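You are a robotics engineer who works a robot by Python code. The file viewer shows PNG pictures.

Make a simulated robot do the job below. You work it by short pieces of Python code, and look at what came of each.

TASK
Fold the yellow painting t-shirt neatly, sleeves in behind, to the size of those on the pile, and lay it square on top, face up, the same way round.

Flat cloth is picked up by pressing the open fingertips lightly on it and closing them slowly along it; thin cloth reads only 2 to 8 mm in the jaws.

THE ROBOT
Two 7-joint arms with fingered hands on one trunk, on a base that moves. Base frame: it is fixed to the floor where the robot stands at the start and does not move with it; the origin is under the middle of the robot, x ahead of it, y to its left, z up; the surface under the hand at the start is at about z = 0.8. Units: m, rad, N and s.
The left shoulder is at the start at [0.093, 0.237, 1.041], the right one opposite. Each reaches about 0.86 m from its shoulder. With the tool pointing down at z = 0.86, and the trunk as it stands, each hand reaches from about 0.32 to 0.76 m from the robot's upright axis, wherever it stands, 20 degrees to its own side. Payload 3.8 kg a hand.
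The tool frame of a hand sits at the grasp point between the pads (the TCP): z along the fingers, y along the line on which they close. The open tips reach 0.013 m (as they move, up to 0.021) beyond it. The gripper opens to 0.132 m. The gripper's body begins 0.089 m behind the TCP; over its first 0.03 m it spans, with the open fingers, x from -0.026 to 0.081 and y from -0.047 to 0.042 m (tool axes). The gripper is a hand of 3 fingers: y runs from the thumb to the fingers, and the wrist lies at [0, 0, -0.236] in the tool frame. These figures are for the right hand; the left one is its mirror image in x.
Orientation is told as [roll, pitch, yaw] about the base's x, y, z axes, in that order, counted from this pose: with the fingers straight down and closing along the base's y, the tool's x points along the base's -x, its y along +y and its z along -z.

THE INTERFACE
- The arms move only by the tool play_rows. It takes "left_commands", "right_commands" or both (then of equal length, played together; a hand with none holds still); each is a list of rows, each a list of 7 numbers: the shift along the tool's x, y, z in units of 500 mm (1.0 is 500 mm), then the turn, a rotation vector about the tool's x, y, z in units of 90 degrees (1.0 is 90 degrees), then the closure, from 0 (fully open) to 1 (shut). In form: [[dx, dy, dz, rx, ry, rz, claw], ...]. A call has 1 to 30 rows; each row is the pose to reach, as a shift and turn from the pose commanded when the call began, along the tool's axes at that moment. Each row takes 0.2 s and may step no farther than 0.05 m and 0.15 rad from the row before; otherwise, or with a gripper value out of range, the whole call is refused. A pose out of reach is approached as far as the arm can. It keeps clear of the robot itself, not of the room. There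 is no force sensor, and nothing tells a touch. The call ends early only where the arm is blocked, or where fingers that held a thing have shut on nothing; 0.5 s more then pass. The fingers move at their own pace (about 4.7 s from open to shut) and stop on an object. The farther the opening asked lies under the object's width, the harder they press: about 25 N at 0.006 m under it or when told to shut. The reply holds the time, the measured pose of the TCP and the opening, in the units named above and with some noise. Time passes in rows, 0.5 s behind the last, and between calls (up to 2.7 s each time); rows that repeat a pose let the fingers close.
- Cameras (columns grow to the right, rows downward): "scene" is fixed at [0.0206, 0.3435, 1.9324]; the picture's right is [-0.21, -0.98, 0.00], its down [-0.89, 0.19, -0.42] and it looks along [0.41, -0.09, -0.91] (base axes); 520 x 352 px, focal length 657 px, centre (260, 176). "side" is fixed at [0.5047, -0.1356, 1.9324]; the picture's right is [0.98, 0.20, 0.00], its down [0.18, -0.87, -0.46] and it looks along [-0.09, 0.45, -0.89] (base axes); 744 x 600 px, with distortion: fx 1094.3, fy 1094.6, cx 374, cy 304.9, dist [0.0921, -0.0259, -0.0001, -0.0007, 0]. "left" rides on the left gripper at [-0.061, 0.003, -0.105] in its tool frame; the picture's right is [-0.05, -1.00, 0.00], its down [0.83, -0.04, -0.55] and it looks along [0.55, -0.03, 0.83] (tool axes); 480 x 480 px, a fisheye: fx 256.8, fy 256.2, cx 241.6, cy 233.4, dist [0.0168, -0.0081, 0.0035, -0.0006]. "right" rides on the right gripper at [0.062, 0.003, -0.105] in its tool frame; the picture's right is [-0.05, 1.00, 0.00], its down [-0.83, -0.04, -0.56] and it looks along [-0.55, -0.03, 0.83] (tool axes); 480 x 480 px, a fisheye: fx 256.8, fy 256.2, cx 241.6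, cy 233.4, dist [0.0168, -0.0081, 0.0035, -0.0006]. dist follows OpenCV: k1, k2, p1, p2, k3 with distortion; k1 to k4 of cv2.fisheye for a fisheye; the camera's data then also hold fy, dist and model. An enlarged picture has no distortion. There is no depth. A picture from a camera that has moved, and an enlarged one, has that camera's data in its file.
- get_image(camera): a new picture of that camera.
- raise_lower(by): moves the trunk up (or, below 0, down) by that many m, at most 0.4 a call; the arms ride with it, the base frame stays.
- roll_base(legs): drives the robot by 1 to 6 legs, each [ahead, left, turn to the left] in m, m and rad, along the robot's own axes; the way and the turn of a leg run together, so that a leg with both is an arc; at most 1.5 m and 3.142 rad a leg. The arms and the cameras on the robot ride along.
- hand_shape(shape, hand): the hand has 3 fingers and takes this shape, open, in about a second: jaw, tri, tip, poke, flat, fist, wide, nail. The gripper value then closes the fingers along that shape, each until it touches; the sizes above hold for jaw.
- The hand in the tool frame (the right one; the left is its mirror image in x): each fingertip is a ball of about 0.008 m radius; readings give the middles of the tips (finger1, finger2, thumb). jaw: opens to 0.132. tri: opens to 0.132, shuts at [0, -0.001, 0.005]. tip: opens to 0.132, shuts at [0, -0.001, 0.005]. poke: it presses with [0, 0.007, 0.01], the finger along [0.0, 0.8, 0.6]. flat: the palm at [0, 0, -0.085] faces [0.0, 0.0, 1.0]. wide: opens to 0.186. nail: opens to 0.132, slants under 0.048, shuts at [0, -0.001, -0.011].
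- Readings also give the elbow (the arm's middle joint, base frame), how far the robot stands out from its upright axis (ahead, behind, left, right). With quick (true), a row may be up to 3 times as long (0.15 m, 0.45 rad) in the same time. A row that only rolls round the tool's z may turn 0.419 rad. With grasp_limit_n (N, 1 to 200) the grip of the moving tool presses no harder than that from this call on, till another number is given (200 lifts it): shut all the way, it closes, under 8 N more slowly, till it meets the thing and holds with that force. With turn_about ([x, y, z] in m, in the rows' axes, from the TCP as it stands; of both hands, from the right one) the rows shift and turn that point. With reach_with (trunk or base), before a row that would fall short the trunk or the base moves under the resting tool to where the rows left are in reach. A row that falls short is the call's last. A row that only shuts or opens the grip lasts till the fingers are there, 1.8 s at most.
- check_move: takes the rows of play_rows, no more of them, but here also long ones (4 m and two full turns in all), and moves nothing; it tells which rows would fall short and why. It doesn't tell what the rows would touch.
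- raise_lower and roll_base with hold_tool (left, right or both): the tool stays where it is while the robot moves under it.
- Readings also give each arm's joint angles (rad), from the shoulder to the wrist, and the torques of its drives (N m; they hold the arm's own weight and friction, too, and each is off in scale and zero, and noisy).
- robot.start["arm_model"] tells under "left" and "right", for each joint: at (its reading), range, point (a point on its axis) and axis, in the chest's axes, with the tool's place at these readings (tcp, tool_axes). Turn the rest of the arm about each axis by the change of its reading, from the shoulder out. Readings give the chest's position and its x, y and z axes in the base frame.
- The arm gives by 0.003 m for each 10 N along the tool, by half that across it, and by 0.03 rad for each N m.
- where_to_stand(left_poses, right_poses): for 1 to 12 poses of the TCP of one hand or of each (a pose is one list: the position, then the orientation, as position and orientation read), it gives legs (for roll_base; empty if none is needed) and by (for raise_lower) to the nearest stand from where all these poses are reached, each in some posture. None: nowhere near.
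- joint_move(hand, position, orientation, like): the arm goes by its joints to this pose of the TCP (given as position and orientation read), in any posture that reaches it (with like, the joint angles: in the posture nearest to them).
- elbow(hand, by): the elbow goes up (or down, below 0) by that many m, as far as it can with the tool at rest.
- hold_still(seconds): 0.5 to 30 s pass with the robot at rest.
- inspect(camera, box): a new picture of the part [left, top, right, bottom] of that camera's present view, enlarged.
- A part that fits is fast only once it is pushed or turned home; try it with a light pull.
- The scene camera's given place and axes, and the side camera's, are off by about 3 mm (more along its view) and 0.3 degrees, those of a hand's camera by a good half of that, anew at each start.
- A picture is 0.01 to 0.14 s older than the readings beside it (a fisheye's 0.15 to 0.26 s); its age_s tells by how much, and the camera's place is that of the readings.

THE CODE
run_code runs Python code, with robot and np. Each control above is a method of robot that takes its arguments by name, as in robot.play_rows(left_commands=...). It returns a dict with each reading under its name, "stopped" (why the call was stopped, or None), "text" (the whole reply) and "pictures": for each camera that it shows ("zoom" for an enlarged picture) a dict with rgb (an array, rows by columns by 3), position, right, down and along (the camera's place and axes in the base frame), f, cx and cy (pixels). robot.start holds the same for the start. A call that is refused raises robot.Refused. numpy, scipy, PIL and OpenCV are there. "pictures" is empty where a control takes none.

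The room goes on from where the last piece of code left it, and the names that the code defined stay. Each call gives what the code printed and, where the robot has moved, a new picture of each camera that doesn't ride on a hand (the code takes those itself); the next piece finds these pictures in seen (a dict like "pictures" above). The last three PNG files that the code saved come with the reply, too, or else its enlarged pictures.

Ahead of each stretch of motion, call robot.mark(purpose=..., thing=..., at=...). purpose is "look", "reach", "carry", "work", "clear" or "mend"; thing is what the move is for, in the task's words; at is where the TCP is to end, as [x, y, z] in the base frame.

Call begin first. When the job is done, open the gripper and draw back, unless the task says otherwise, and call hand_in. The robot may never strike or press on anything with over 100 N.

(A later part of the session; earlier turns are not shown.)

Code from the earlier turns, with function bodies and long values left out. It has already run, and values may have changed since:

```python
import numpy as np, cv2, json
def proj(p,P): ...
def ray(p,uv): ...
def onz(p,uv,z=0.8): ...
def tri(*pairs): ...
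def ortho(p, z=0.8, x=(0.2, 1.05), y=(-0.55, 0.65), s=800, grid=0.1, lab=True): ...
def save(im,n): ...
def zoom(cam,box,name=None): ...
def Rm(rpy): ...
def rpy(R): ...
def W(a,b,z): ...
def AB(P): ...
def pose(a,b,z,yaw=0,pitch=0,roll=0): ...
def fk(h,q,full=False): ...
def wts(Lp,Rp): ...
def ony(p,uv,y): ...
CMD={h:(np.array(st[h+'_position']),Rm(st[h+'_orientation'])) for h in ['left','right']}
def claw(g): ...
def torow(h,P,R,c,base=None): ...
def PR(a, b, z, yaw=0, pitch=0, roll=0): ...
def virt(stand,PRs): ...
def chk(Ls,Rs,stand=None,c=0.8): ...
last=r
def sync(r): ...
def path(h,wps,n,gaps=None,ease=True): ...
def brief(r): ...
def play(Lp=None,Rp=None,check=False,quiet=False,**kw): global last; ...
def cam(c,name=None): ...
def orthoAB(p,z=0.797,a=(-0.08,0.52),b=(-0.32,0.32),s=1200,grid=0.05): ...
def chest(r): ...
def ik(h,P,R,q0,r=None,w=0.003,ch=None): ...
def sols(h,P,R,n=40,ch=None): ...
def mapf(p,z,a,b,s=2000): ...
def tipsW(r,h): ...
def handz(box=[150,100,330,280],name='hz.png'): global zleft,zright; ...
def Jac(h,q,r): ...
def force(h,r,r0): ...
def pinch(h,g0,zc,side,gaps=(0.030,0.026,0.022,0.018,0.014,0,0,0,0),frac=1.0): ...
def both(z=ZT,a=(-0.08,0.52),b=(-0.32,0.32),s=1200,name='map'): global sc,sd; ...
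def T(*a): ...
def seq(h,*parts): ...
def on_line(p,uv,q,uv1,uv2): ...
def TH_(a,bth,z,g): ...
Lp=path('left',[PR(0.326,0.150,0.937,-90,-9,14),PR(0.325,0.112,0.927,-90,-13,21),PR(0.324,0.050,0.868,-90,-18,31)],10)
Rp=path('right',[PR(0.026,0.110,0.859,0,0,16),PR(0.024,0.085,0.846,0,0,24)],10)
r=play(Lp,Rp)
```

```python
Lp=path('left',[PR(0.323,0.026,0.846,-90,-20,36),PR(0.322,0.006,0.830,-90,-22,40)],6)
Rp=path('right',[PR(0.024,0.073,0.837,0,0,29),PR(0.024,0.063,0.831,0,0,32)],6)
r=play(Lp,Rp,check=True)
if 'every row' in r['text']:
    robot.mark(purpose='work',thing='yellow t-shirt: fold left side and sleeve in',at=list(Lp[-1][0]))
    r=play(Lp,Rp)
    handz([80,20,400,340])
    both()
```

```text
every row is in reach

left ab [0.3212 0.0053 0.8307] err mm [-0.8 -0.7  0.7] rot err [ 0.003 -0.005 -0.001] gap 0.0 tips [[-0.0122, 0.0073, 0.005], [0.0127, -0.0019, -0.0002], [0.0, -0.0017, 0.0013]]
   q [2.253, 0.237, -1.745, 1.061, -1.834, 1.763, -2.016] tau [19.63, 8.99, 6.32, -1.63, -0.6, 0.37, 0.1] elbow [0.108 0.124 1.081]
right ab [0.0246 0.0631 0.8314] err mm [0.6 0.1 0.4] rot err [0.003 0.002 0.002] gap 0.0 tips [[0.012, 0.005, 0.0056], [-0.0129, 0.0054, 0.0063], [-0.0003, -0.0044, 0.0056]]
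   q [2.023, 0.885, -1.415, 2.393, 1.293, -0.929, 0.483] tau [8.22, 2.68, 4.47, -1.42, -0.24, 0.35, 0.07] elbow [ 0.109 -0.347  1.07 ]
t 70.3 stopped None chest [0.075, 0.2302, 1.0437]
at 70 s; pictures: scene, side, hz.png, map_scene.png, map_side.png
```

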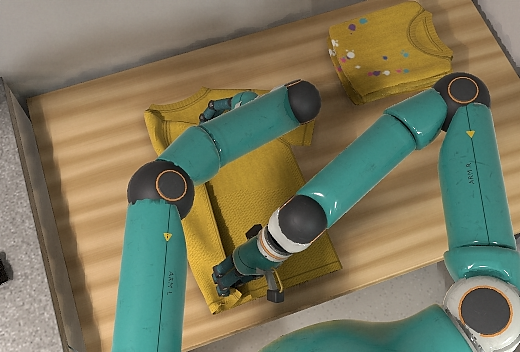

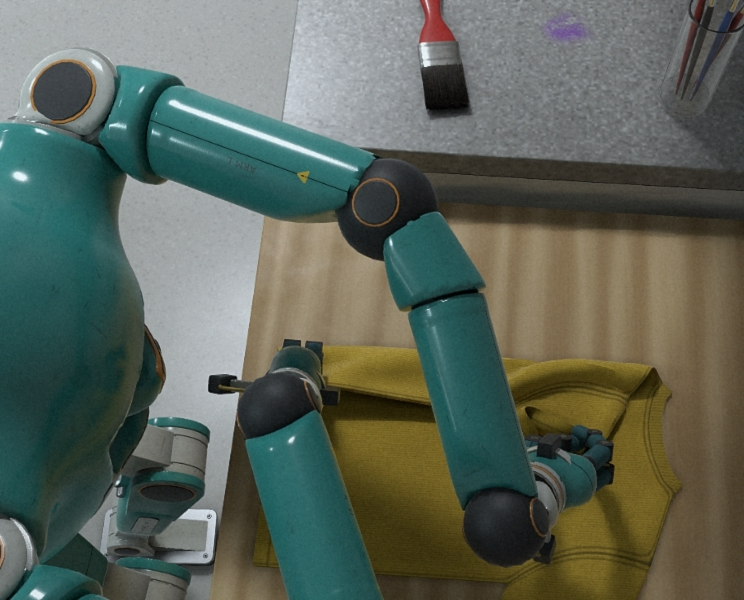

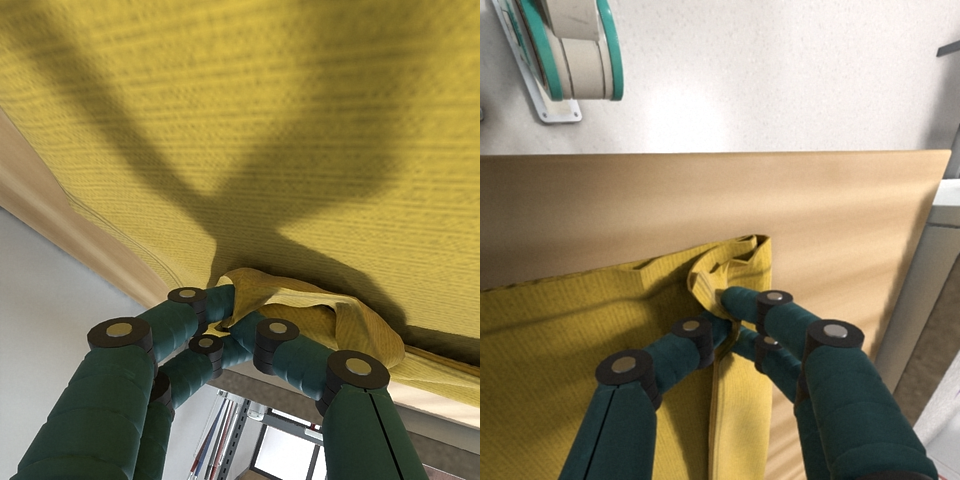

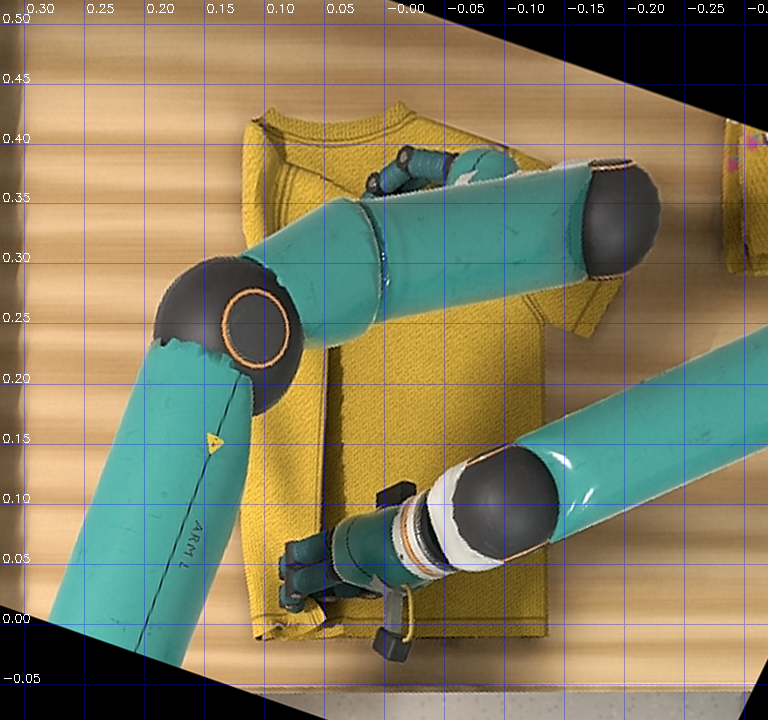

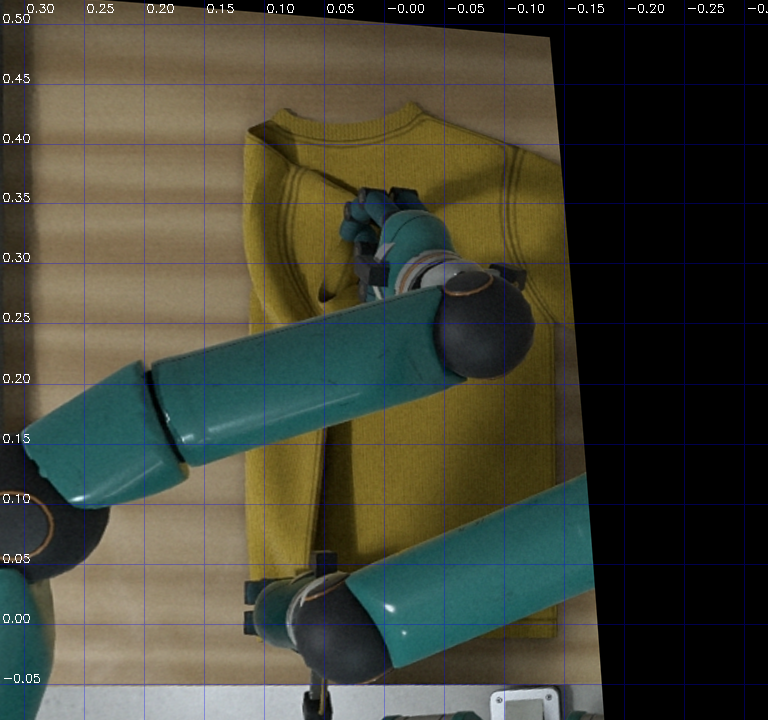

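```python
Lp=seq('left',lambda:path('left',[PR(0.322,0.002,0.833,-90,-20,38)],6,0.030,ease=False),lambda:path('left',[PR(0.312,-0.012,0.862,-86,-14,26),PR(0.29,-0.02,0.895,-75,-8,12)],7))
Rp=seq('right',lambda:path('right',[PR(0.024,0.052,0.834,0,0,22)],6,0.024,ease=False),lambda:path('right',[PR(0.024,0.043,0.862,0,0,16),PR(0.04,0.0,0.895,0,0,8)],7))
r=play(Lp,Rp,check=True)
if 'every row' in r['text']:
    robot.mark(purpose='clear',thing='yellow t-shirt: let go of the left flap',at=list(Lp[-1][0]))
    r=play(Lp,Rp)
    handz([80,60,400,380])
    both()
```

```text
every row is in reach

left ab [ 0.2894 -0.0202  0.8959] err mm [-0.6 -0.2  0.9] rot err [-0.002 -0.001 -0.001] gap 0.029 tips [[-0.0115, 0.0235, 0.0048], [0.0121, 0.0229, 0.005], [0.0004, -0.0246, 0.0045]]
   q [2.274, 0.489, -1.424, 1.194, -1.557, 1.71, -1.719] tau [19.34, 8.53, 7.6, -1.22, -0.42, 0.1, 0.05] elbow [0.119 0.197 1.118]
right ab [3.990e-02 1.000e-04 8.955e-01] err mm [-0.1  0.1  0.5] rot err [ 0.001 -0.004  0.002] gap 0.0243 tips [[0.0132, 0.0196, 0.005], [-0.0128, 0.02, 0.0051], [0.0003, -0.0208, 0.0042]]
   q [2.311, 0.883, -1.358, 2.255, 1.831, -1.319, 0.302] tau [8.57, 2.75, 4.21, -3.86, -0.16, 0.04, 0.11] elbow [ 0.098 -0.325  1.156]
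t 73.4 stopped None chest [0.0751, 0.2306, 1.0435]
at 73 s; pictures: scene, side, hz.png, map_scene.png, map_side.png
```

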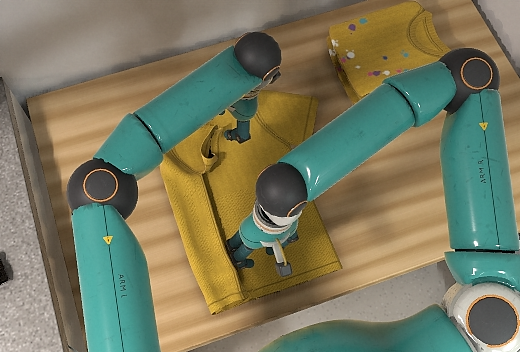

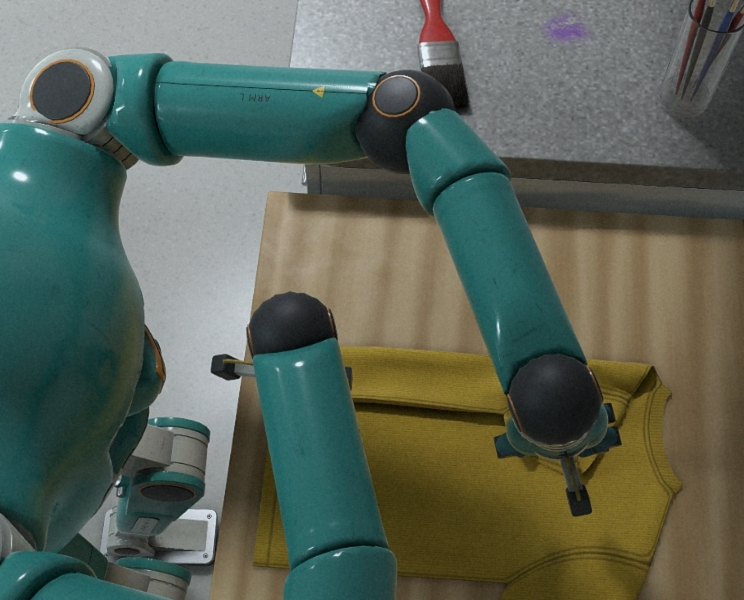

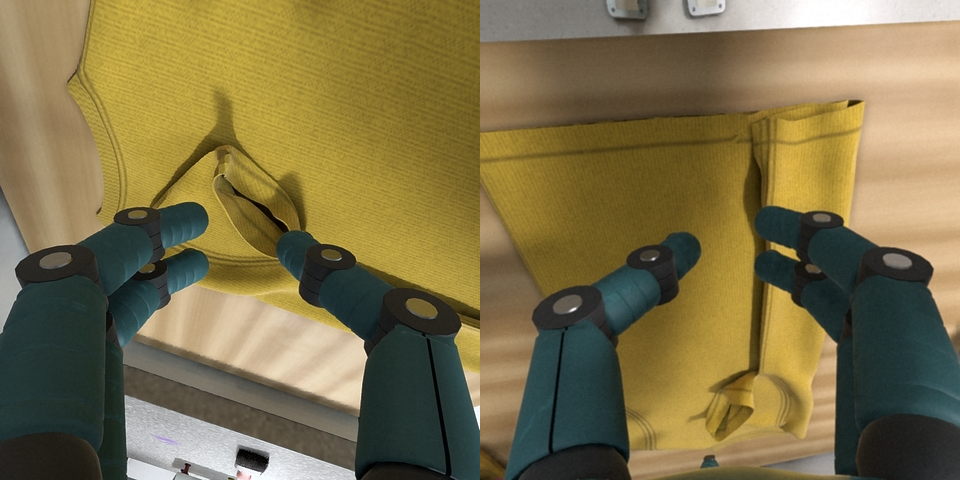

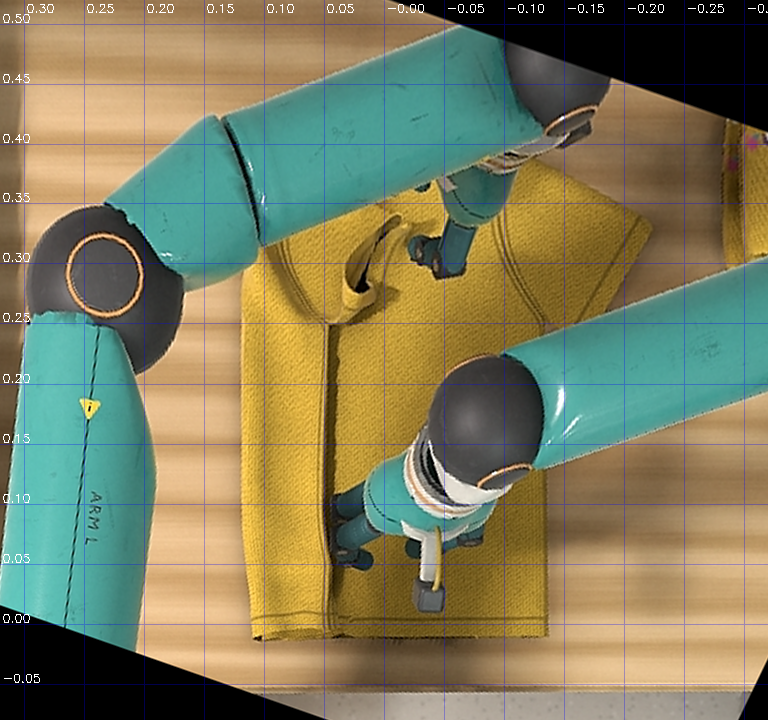

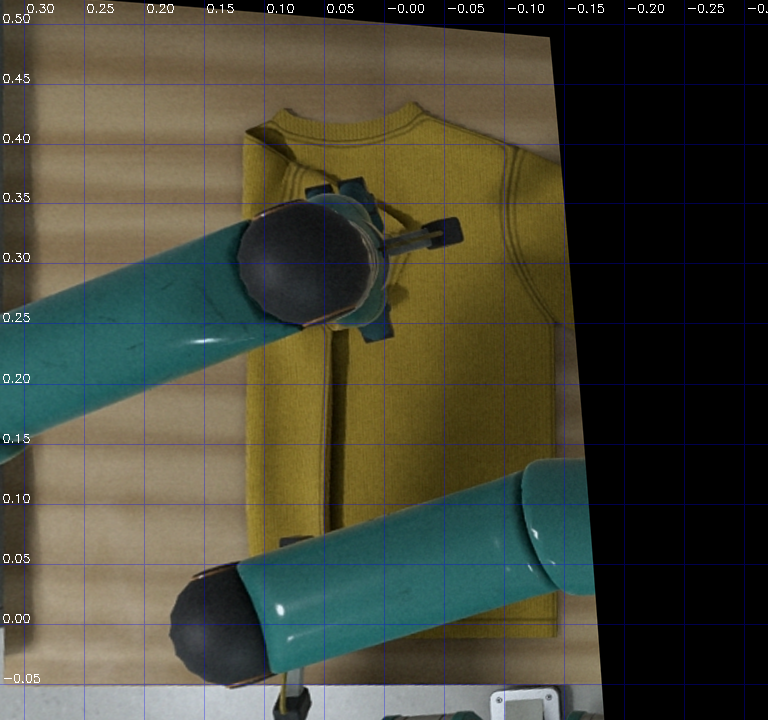

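```python
za=zoom('left',[190,130,310,250],'za.png')
zb=zoom('right',[210,290,300,370],'zb.png')
zs1=zoom('scene',[180,105,260,185],'zs1.png')
```

```text
at 73 s; pictures: za.png, zb.png, zs1.png
```

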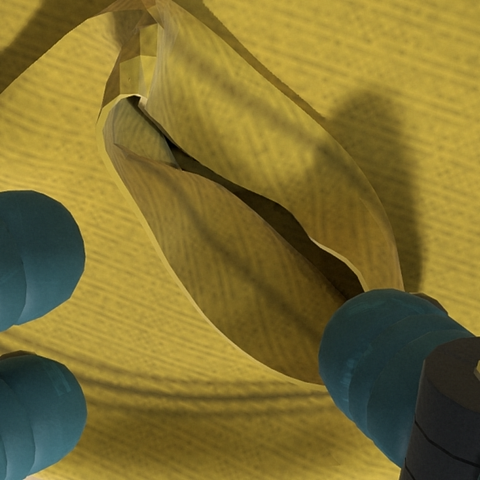

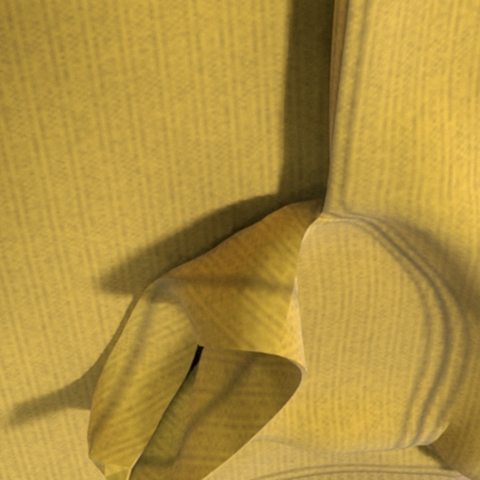

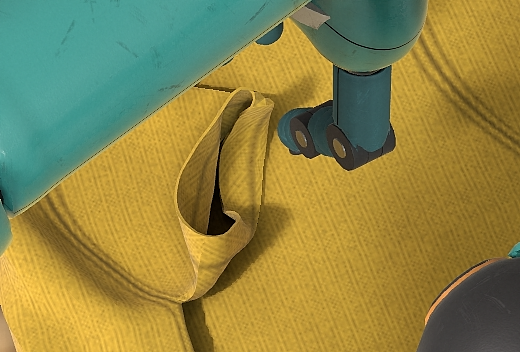

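```python
print('top',T((za,(130,97)),(zs1,(245,90))),T((za,(130,97)),(zb,(118,470))))
print('kink',T((za,(310,238)),(zs1,(225,213))),T((za,(310,238)),(zb,(200,346))))
print('low',T((zb,(303,368)),(zs1,(190,231))))
for uv in [(150,235),(215,330),(290,378)]:
    print(uv,AB(on_line(za,uv,zs1,(200,140),(178,195))).round(4))
print('base right',AB(onz(zs1,(274,103),0.803)).round(3),AB(onz(zs1,(258,225),0.803)).round(3),AB(onz(zs1,(192,298),0.805)).round(3))
```

```text
top (array([ 0.3206, -0.0119,  0.8276]), array([0.0049, 0.0049])) (array([ 0.3156, -0.0188,  0.8372]), array([0.0014, 0.0014]))
kink (array([0.2768, 0.013 , 0.8103]), array([0.0035, 0.0035])) (array([0.277 , 0.0036, 0.8282]), array([0.0039, 0.0039]))
low (array([0.2581, 0.0316, 0.8494]), array([0.0034, 0.0034]))
(150, 235) [0.3072 0.0217 0.8129]
(215, 330) [0.2868 0.0348 0.8201]
(290, 378) [0.263  0.0599 0.7973]
base right [ 0.328 -0.023  0.803] [0.273 0.003 0.803] [0.248 0.04  0.805]
at 73 s; pictures: none, as the robot has not moved
```

```python
Lp=seq('left',lambda:path('left',[PR(0.285,0.008,0.872,-45,-2,2),PR(0.283,0.014,0.850,-36),PR(0.283,0.014,0.828,-36)],11,0.042),
              lambda:pinch('left',0.042,0.828,-1,gaps=(0.036,0.030,0.025,0.020,0.015,0,0,0,0),frac=0.35))
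r=play(Lp,None,check=True)
if 'every row' in r['text']:
    robot.mark(purpose='mend',thing='yellow t-shirt: curled left cuff',at=list(Lp[-1][0]))
    r=play(Lp,None)
    za=zoom('left',[130,90,350,310],'za.png')
    zs1=zoom('scene',[170,95,270,185],'zs1.png')
```

```text
every row is in reach

left ab [0.2791 0.0085 0.8287] err mm [ 0.  -0.1  0.7] rot err [ 0.002 -0.001 -0.005] gap 0.0043 tips [[-0.012, 0.0057, 0.0033], [0.0118, 0.007, 0.0043], [-0.0009, -0.0016, 0.0002]]
   q [2.1, 0.658, -1.398, 1.332, -1.471, 1.52, -1.077] tau [19.32, 7.09, 8.99, -0.77, -0.12, 0.09, 0.0] elbow [0.125 0.264 1.077]
right ab [3.980e-02 2.000e-04 8.954e-01] err mm [-0.2  0.2  0.4] rot err [ 0.001 -0.004  0.002] gap 0.0243 tips [[0.0132, 0.0196, 0.005], [-0.0128, 0.02, 0.0051], [0.0003, -0.0208, 0.0042]]
   q [2.307, 0.88, -1.361, 2.255, 1.826, -1.316, 0.302] tau [8.26, 3.11, 4.24, -3.97, -0.14, 0.11, 0.06] elbow [ 0.099 -0.324  1.157]
t 79.0 stopped None chest [0.0751, 0.2305, 1.0449]
at 79 s; pictures: scene, side, za.png, zs1.png
```

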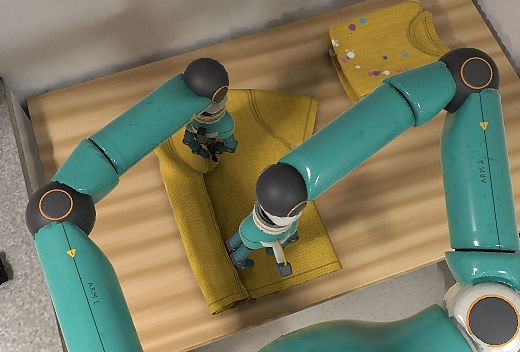

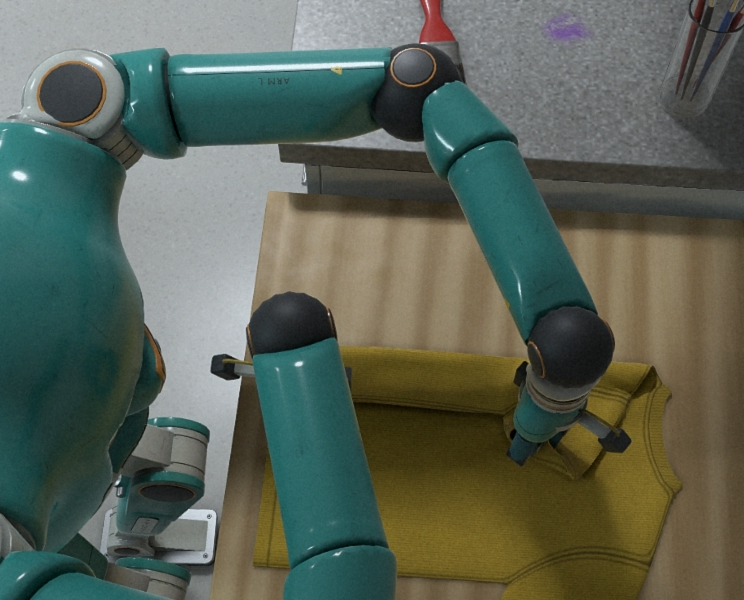

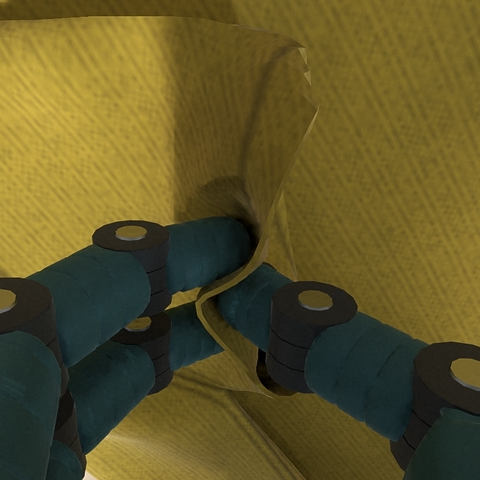

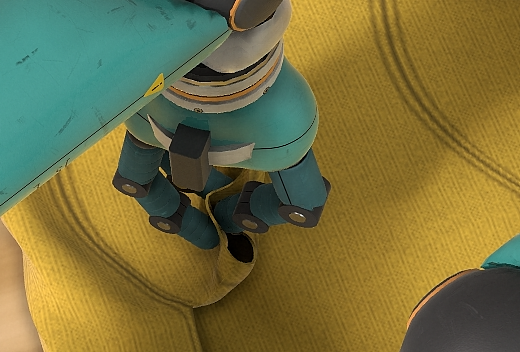

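```python
Lp=seq('left',lambda:path('left',[PR(0.277,-0.007,0.826,-32,-8,22)],5),
              lambda:path('left',[PR(0.268,-0.030,0.830,-32,-6,16)],6,0.028,ease=False),
              lambda:path('left',[PR(0.258,-0.043,0.850,-28,-4,10),PR(0.22,-0.045,0.885,-20,0,4)],6))
r=play(Lp,None,check=True)
if 'every row' in r['text']:
    robot.mark(purpose='mend',thing='yellow t-shirt: lay the left cuff flat',at=list(Lp[-1][0]))
    r=play(Lp,None)
    za=zoom('left',[100,20,360,280],'za.png')
    zs2=zoom('side',[470,340,700,520],'zs2.png')
```

```text
every row is in reach

left ab [ 0.2196 -0.045   0.8848] err mm [-0.4  0.  -0.2] rot err [ 0.005  0.001 -0.001] gap 0.0281 tips [[-0.0125, 0.0221, 0.0049], [0.0123, 0.0221, 0.005], [0.0002, -0.0229, 0.0041]]
   q [2.224, 0.55, -1.358, 1.4, -1.412, 1.66, -0.586] tau [19.11, 7.87, 9.3, -1.34, -0.06, 0.19, -0.06] elbow [0.122 0.22  1.11 ]
right ab [3.990e-02 2.000e-04 8.953e-01] err mm [-0.1  0.2  0.3] rot err [ 0.001 -0.004  0.002] gap 0.0243 tips [[0.0132, 0.0196, 0.005], [-0.0128, 0.02, 0.0051], [0.0003, -0.0208, 0.0042]]
   q [2.307, 0.881, -1.361, 2.255, 1.826, -1.316, 0.302] tau [8.51, 2.86, 4.28, -4.04, -0.13, 0.07, 0.05] elbow [ 0.099 -0.324  1.157]
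t 82.8 stopped None chest [0.0751, 0.2304, 1.0449]
at 83 s; pictures: scene, side, za.png, zs2.png
```

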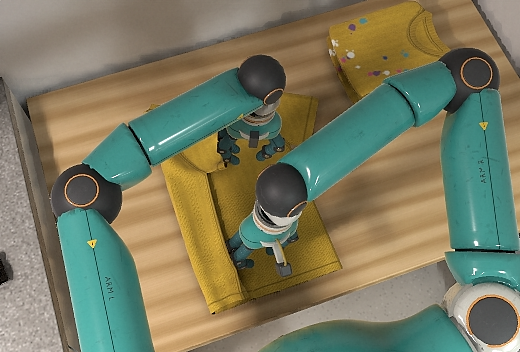

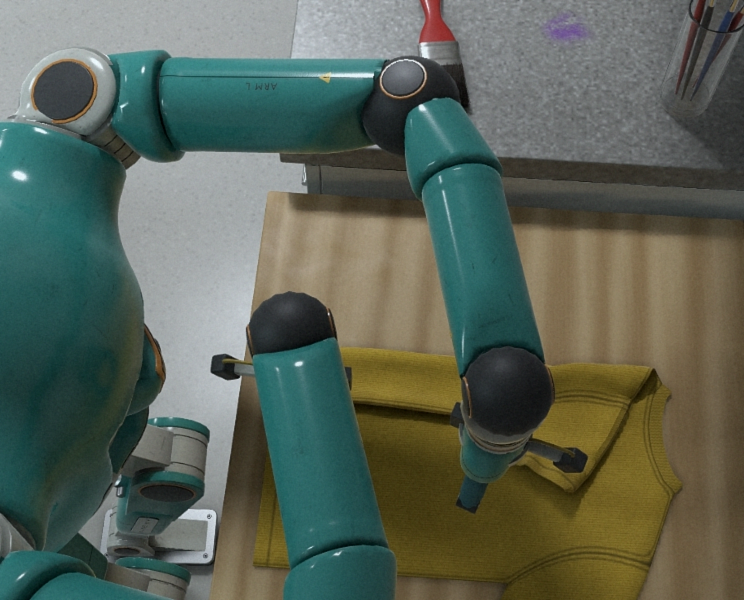

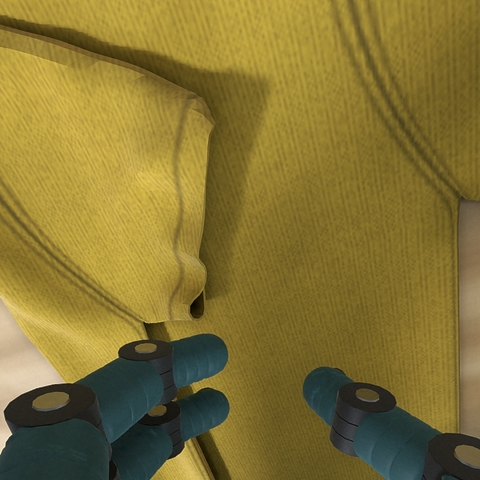

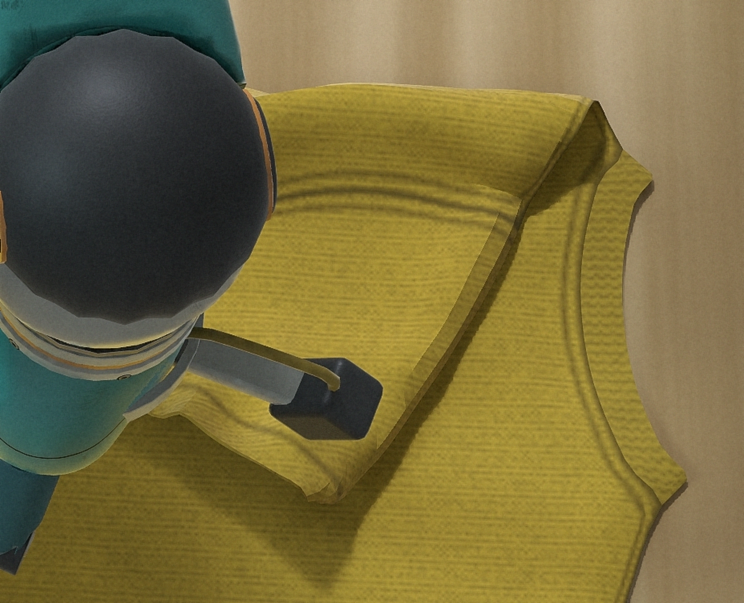

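```python
Rp=path('right',[PR(0.045,-0.13,0.905,-6,0,4),PR(0.13,-0.235,0.91,-16),PR(0.25,-0.205,0.895,-27),PR(0.3015,-0.186,0.855,-30.8)],20,0.024)
Lp=seq('left',lambda:path('left',[PR(0.205,-0.02,0.895,-16,0,2)],6,0.024),lambda:path('left',[PR(0.12,-0.025,0.895,-10),PR(0.035,-0.085,0.885,-3),PR(0.015,-0.118,0.855,0)],14,0.024))
def wrist(P,R): return P-0.236*R[:,2]
print([round(float(np.linalg.norm(wrist(l[0],l[1])-wrist(r_[0],r_[1]))),2) for l,r_ in zip(Lp,Rp)])
r=play(Lp,Rp,check=True)
if 'every row' in r['text']:
    robot.mark(purpose='reach',thing='yellow t-shirt: right sleeve and right hem corner',at=list(Rp[-1][0]))
    r=play(Lp,Rp)
    pl=cam('left');pr=cam('right')
    save(np.hstack([orthoAB(pl,0.803,a=(-0.06,0.14),b=(-0.22,-0.02),s=2500,grid=0.02),orthoAB(pr,0.801,a=(0.2,0.4),b=(-0.28,-0.08),s=2500,grid=0.02)]),'o.png')
    handz([130,80,350,300])
```

```text
[0.18, 0.18, 0.18, 0.18, 0.19, 0.2, 0.2, 0.2, 0.2, 0.21, 0.21, 0.21, 0.21, 0.22, 0.23, 0.24, 0.26, 0.27, 0.29, 0.29]
every row is in reach

left ab [ 0.0141 -0.1182  0.8549] err mm [-0.9 -0.2 -0.1] rot err [-0.002  0.004 -0.003] gap 0.023 tips [[-0.0121, 0.0194, 0.0055], [0.0122, 0.0199, 0.0052], [-0.0005, -0.0206, 0.0049]]
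   q [2.302, 0.387, -1.372, 1.908, -1.384, 1.454, 0.431] tau [14.95, 7.7, 9.19, -1.04, -0.2, 0.05, 0.01] elbow [0.113 0.163 1.12 ]
right ab [ 0.3021 -0.1852  0.8554] err mm [0.6 0.8 0.4] rot err [-0.004  0.002  0.003] gap 0.0243 tips [[0.0132, 0.0196, 0.005], [-0.0128, 0.02, 0.0051], [0.0003, -0.0208, 0.0042]]
   q [2.112, 1.059, -1.473, 1.456, 1.761, -1.508, -0.185] tau [10.56, 5.22, 5.08, -2.78, -0.21, 0.07, 0.11] elbow [ 0.085 -0.39   1.106]
t 87.3 stopped None chest [0.0753, 0.2306, 1.043]
at 87 s; pictures: scene, side, o.png, hz.png
```

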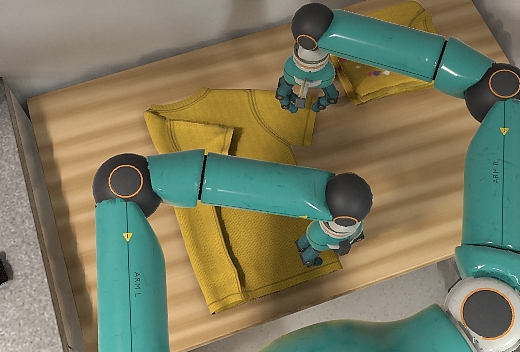

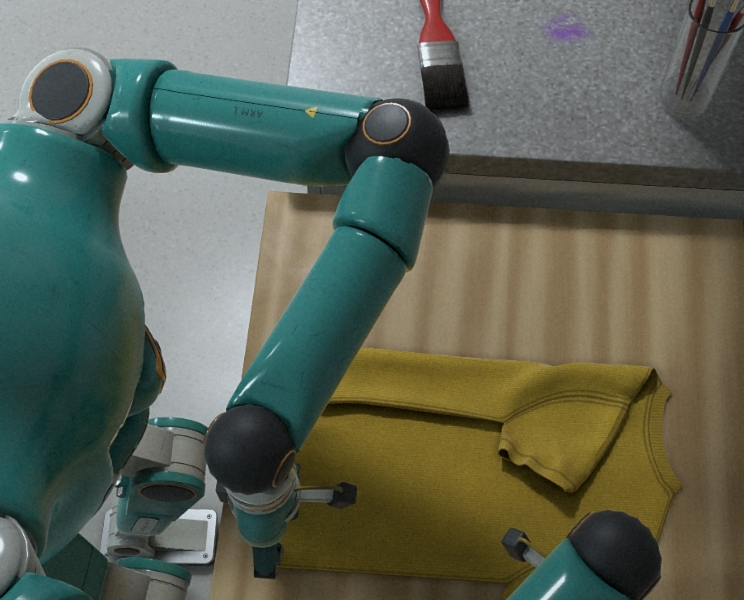

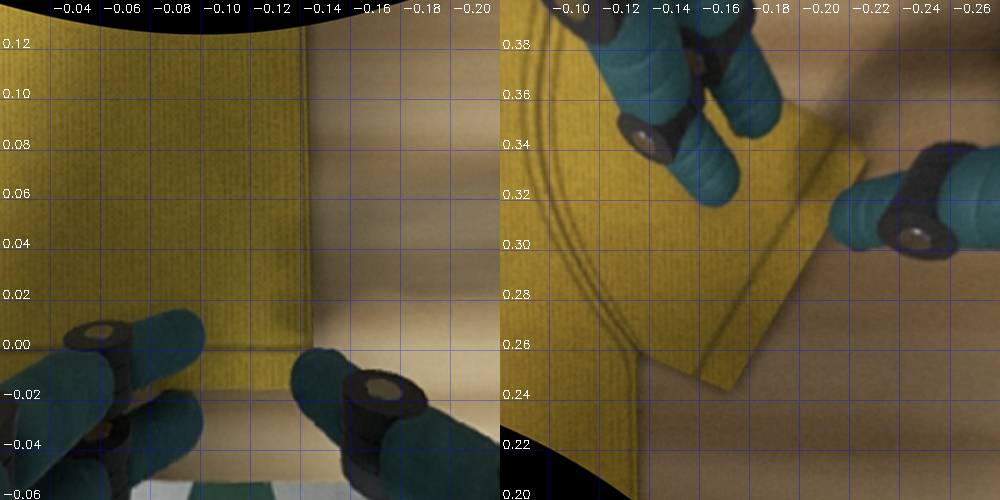

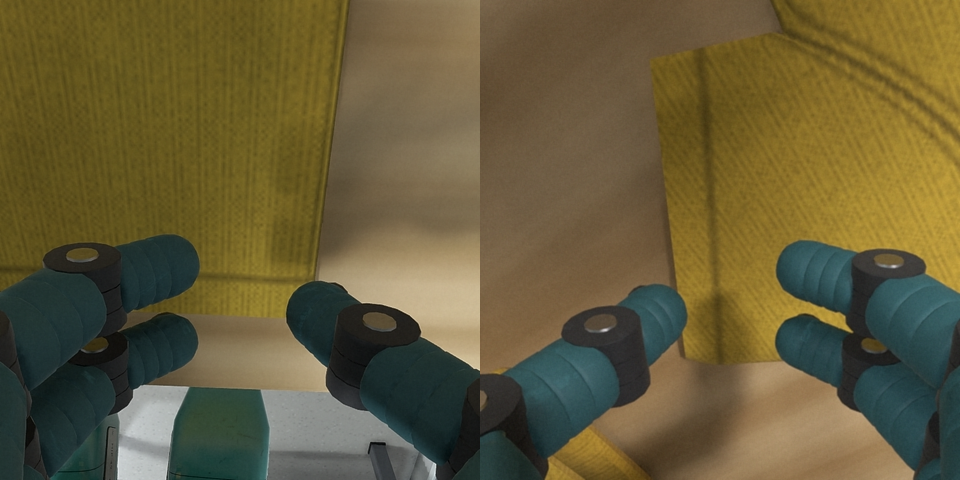

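```python
ref=last
Lp=path('left',[PR(0.012,-0.1225,0.826),PR(0.012,-0.1225,0.8140)],6);Rp=path('right',[PR(0.305,-0.1855,0.826,-30.5),PR(0.305,-0.1855,0.8140,-30.5)],6)
robot.mark(purpose='reach',thing='yellow t-shirt: right sleeve and right hem corner',at=list(Rp[-1][0]))
r=play(Lp,Rp);print(force('left',r,ref),force('right',r,ref))
handz()
```

```text
left ab [ 0.0114 -0.1226  0.8166] err mm [-0.6 -0.1  2.6] rot err [-0.     0.002 -0.003] gap 0.0238 tips [[-0.0121, 0.0194, 0.0055], [0.0122, 0.0199, 0.0052], [-0.0005, -0.0206, 0.0049]]
   q [2.251, 0.346, -1.435, 1.901, -1.463, 1.41, 0.452] tau [13.37, 3.97, 6.71, -0.87, -0.03, -0.18, 0.02] elbow [0.115 0.154 1.097]
right ab [ 0.3058 -0.1853  0.8187] err mm [0.8 0.2 4.7] rot err [-0.001 -0.003 -0.002] gap 0.0247 tips [[0.0132, 0.0196, 0.005], [-0.0128, 0.02, 0.0051], [0.0003, -0.0208, 0.0042]]
   q [2.072, 1.038, -1.517, 1.447, 1.737, -1.429, -0.188] tau [8.32, 2.45, 2.62, -2.58, -0.1, 0.33, 0.08] elbow [ 0.088 -0.388  1.092]
t 88.9 stopped None chest [0.0745, 0.2308, 1.0423]
[2.7 3.6 9.7] [-1.5 -2.7  7.4]
at 89 s; pictures: scene, side, hz.png
```

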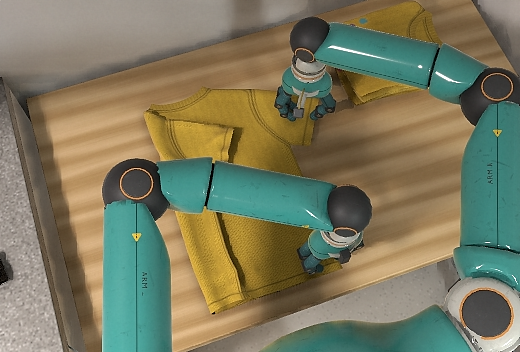

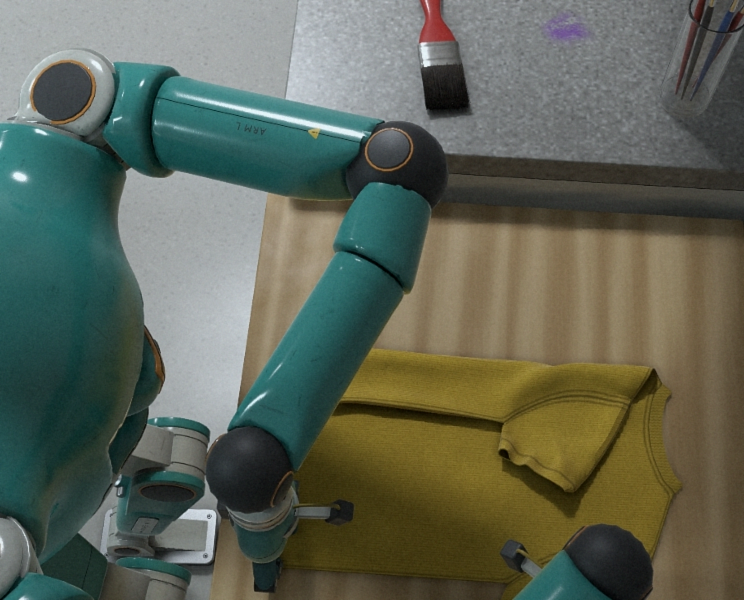

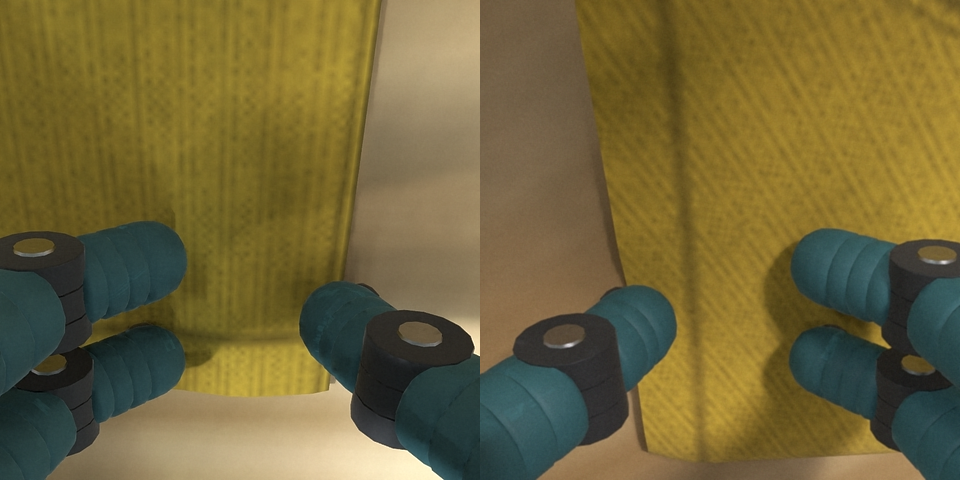

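```python
robot.mark(purpose='work',thing='yellow t-shirt: pinch right sleeve and right hem corner',at=list(CMD['right'][0]))
gs=(0.020,0.016,0.0125,0,0,0,0)
Lp=pinch('left',0.024,0.8138,+1,gaps=gs,frac=1.3);Rp=pinch('right',0.024,0.8152,+1,gaps=gs,frac=1.3)
r=play(Lp,Rp);print(force('left',r,ref),force('right',r,ref))
handz()
```

```text
left ab [ 0.0111 -0.1099  0.8148] err mm [-0.9 -0.4  1. ] rot err [-0.002 -0.    -0.002] gap 0.0076 tips [[-0.012, 0.0069, 0.0033], [0.0114, 0.0073, 0.0029], [-0.0002, -0.0037, 0.0003]]
   q [2.243, 0.382, -1.438, 1.951, -1.473, 1.405, 0.466] tau [14.16, 6.41, 7.2, -0.71, 0.07, 0.26, 0.01] elbow [0.118 0.166 1.097]
right ab [ 0.3119 -0.1743  0.8167] err mm [ 0.3 -0.   1.5] rot err [-0.002  0.001 -0.002] gap 0.0065 tips [[0.0115, 0.007, 0.0028], [-0.0112, 0.0053, 0.0024], [-0.0001, -0.004, -0.0001]]
   q [2.072, 0.998, -1.511, 1.405, 1.737, -1.435, -0.19] tau [10.08, 4.12, 4.14, -2.61, -0.05, 0.2, 0.04] elbow [ 0.095 -0.376  1.089]
t 90.8 stopped None chest [0.075, 0.2305, 1.0421]
[ 0.9 -0.4  4.9] [-0.2 -1.2  2.2]
at 91 s; pictures: scene, side, hz.png
```

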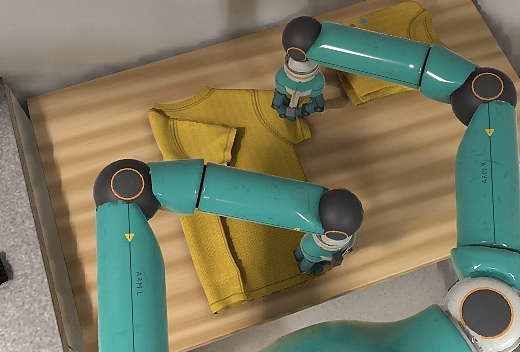

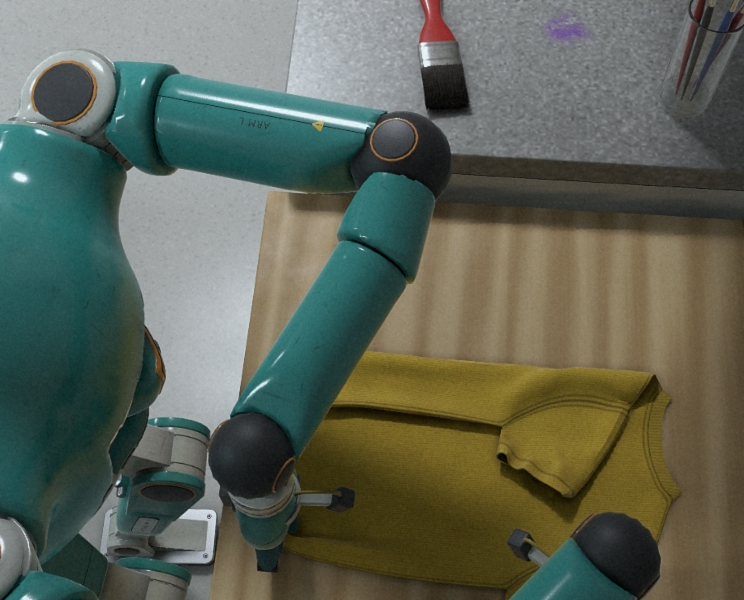

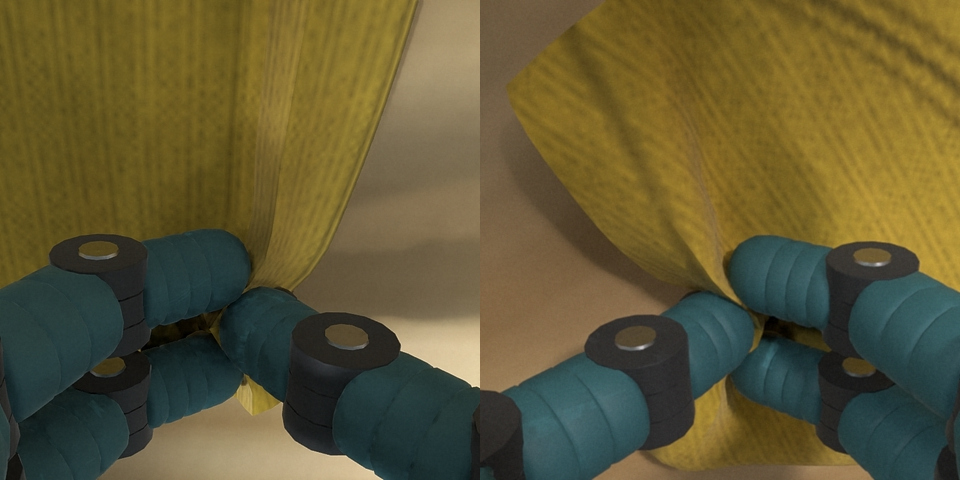

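```python
Rp=path('right',[PR(0.311,-0.160,0.845,-25,0,0),PR(0.310,-0.115,0.890,-12,-3,-4),PR(0.309,-0.064,0.910,0,-6,-10),PR(0.309,-0.015,0.888,14,-9,-17),PR(0.309,0.015,0.860,23,-11,-22)],18)
Lp=path('left',[PR(0.012,-0.102,0.830,0,0,-3),PR(0.012,-0.086,0.844,0,0,-10),PR(0.012,-0.070,0.849,0,0,-17),PR(0.012,-0.050,0.841,0,0,-26)],18)
r=play(Lp,Rp,check=True)
if 'every row' in r['text']:
    robot.mark(purpose='work',thing='yellow t-shirt: fold right side and sleeve in',at=list(Rp[-1][0]))
    r=play(Lp,Rp)
    handz([80,40,400,360])
    both()
```

```text
every row is in reach

left ab [ 0.0115 -0.0498  0.8413] err mm [-0.5  0.2  0.3] rot err [-0.003  0.005 -0.   ] gap 0.004 tips [[-0.0123, 0.006, 0.0043], [0.0114, 0.0073, 0.0029], [0.0, -0.0036, 0.0005]]
   q [2.028, 0.878, -1.318, 2.429, -1.731, 1.096, 0.487] tau [13.74, 4.51, 8.15, -0.48, -0.2, -0.19, -0.05] elbow [0.11  0.337 1.071]
right ab [0.3095 0.0157 0.8598] err mm [ 0.5  0.7 -0.2] rot err [-0.001 -0.001  0.   ] gap 0.0059 tips [[0.0115, 0.007, 0.0028], [-0.0112, 0.0053, 0.0024], [-0.0001, -0.004, -0.0001]]
   q [2.307, 0.33, -1.614, 1.011, 1.564, -1.689, -0.874] tau [12.14, 6.75, 3.28, -3.95, -0.69, -0.15, 0.09] elbow [ 0.113 -0.154  1.108]
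t 94.9 stopped None chest [0.0755, 0.2306, 1.0414]
at 95 s; pictures: scene, side, hz.png, map_scene.png, map_side.png
```

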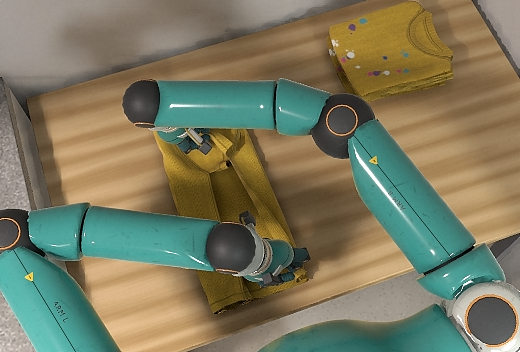

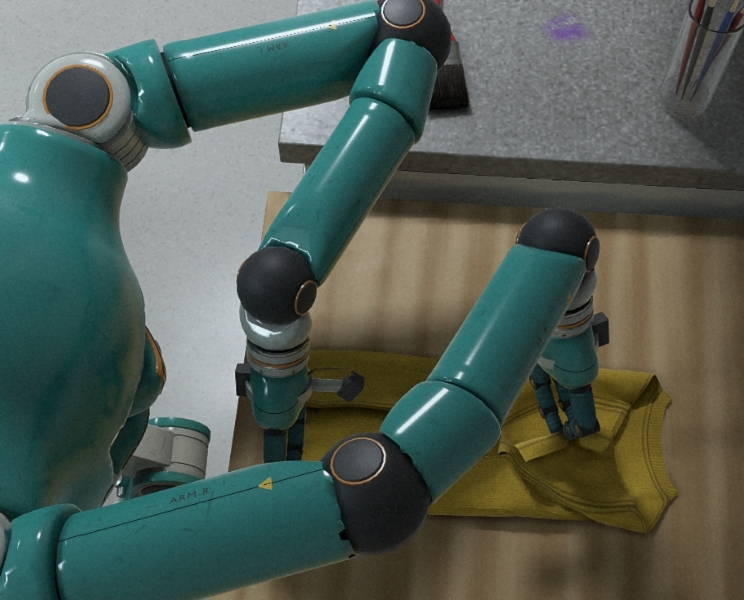

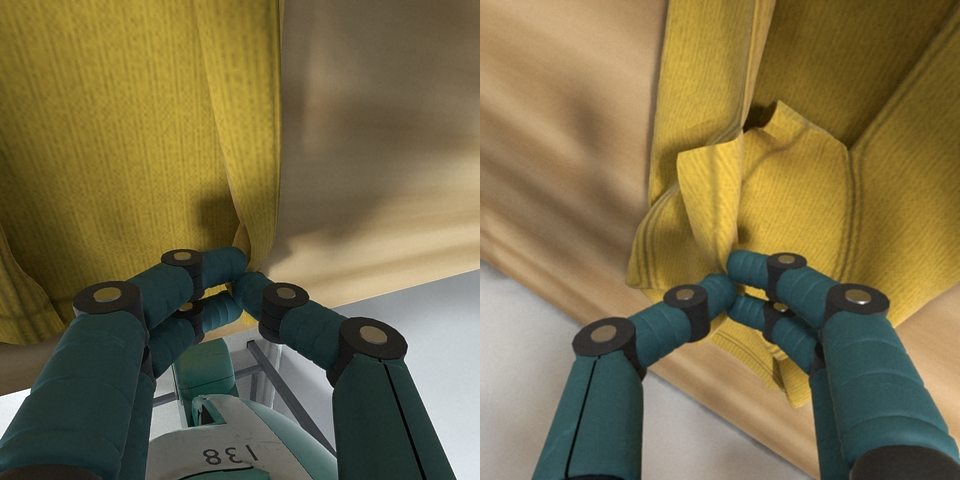

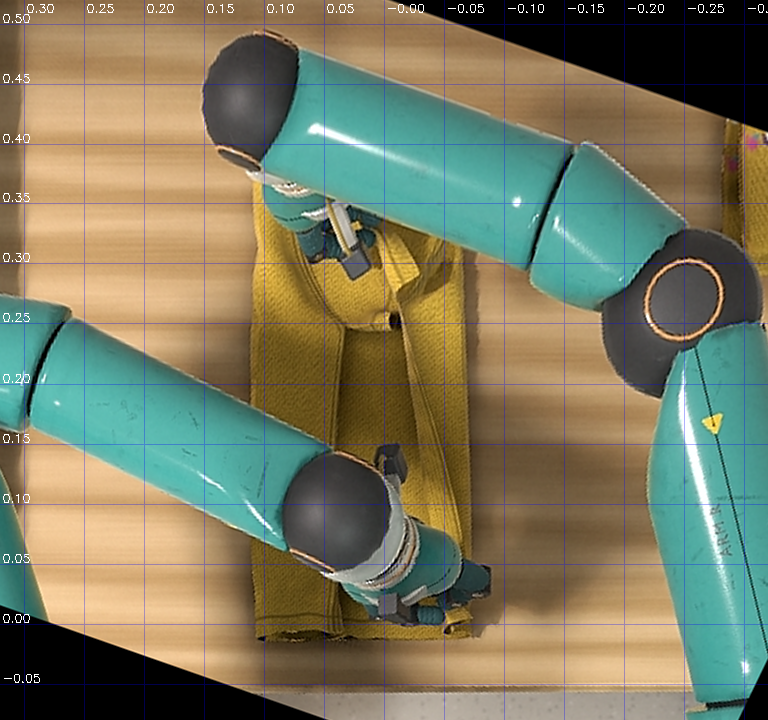

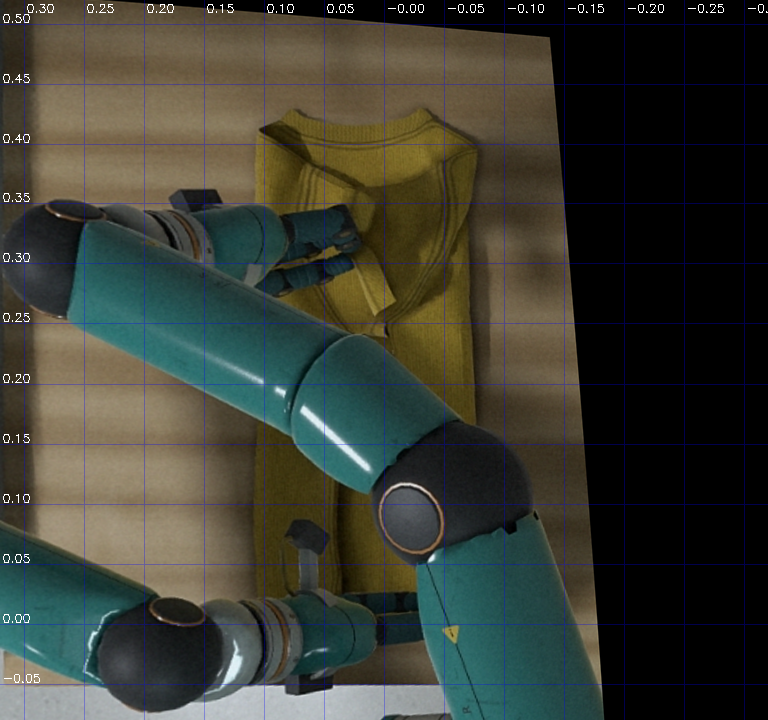

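```python
Rp=path('right',[PR(0.304,0.030,0.851,26,-13,-25),PR(0.301,0.042,0.841,28,-15,-28)],5)
Lp=path('left',[PR(0.012,-0.041,0.835,0,0,-30),PR(0.012,-0.035,0.830,0,0,-33)],5)
r=play(Lp,Rp,check=True)
if 'every row' in r['text']:
    robot.mark(purpose='work',thing='yellow t-shirt: fold right side and sleeve in',at=list(Rp[-1][0]))
    r=play(Lp,Rp)
    handz([80,40,400,360])
    both(a=(-0.06,0.48),b=(-0.16,0.2),s=1500)
```

```text
every row is in reach

left ab [ 0.0117 -0.0354  0.8303] err mm [-0.3 -0.4  0.3] rot err [ 0.004 -0.     0.002] gap 0.004 tips [[-0.0123, 0.006, 0.0043], [0.0114, 0.0073, 0.0029], [0.0, -0.0036, 0.0005]]
   q [1.904, 0.998, -1.316, 2.512, -1.862, 0.988, 0.45] tau [12.76, 5.3, 7.52, -0.05, -0.27, -0.2, 0.0] elbow [0.091 0.38  1.047]
right ab [0.3016 0.0424 0.8408] err mm [ 0.6  0.4 -0.2] rot err [-0.002 -0.002  0.001] gap 0.0058 tips [[0.0115, 0.007, 0.0028], [-0.0112, 0.0053, 0.0024], [-0.0001, -0.004, -0.0001]]
   q [2.302, 0.178, -1.669, 0.913, 1.496, -1.714, -0.944] tau [11.68, 7.09, 2.75, -4.31, -0.73, -0.29, 0.05] elbow [ 0.099 -0.11   1.091]
t 96.2 stopped None chest [0.0755, 0.2305, 1.0414]
at 97 s; pictures: scene, side, hz.png, map_scene.png, map_side.png
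```

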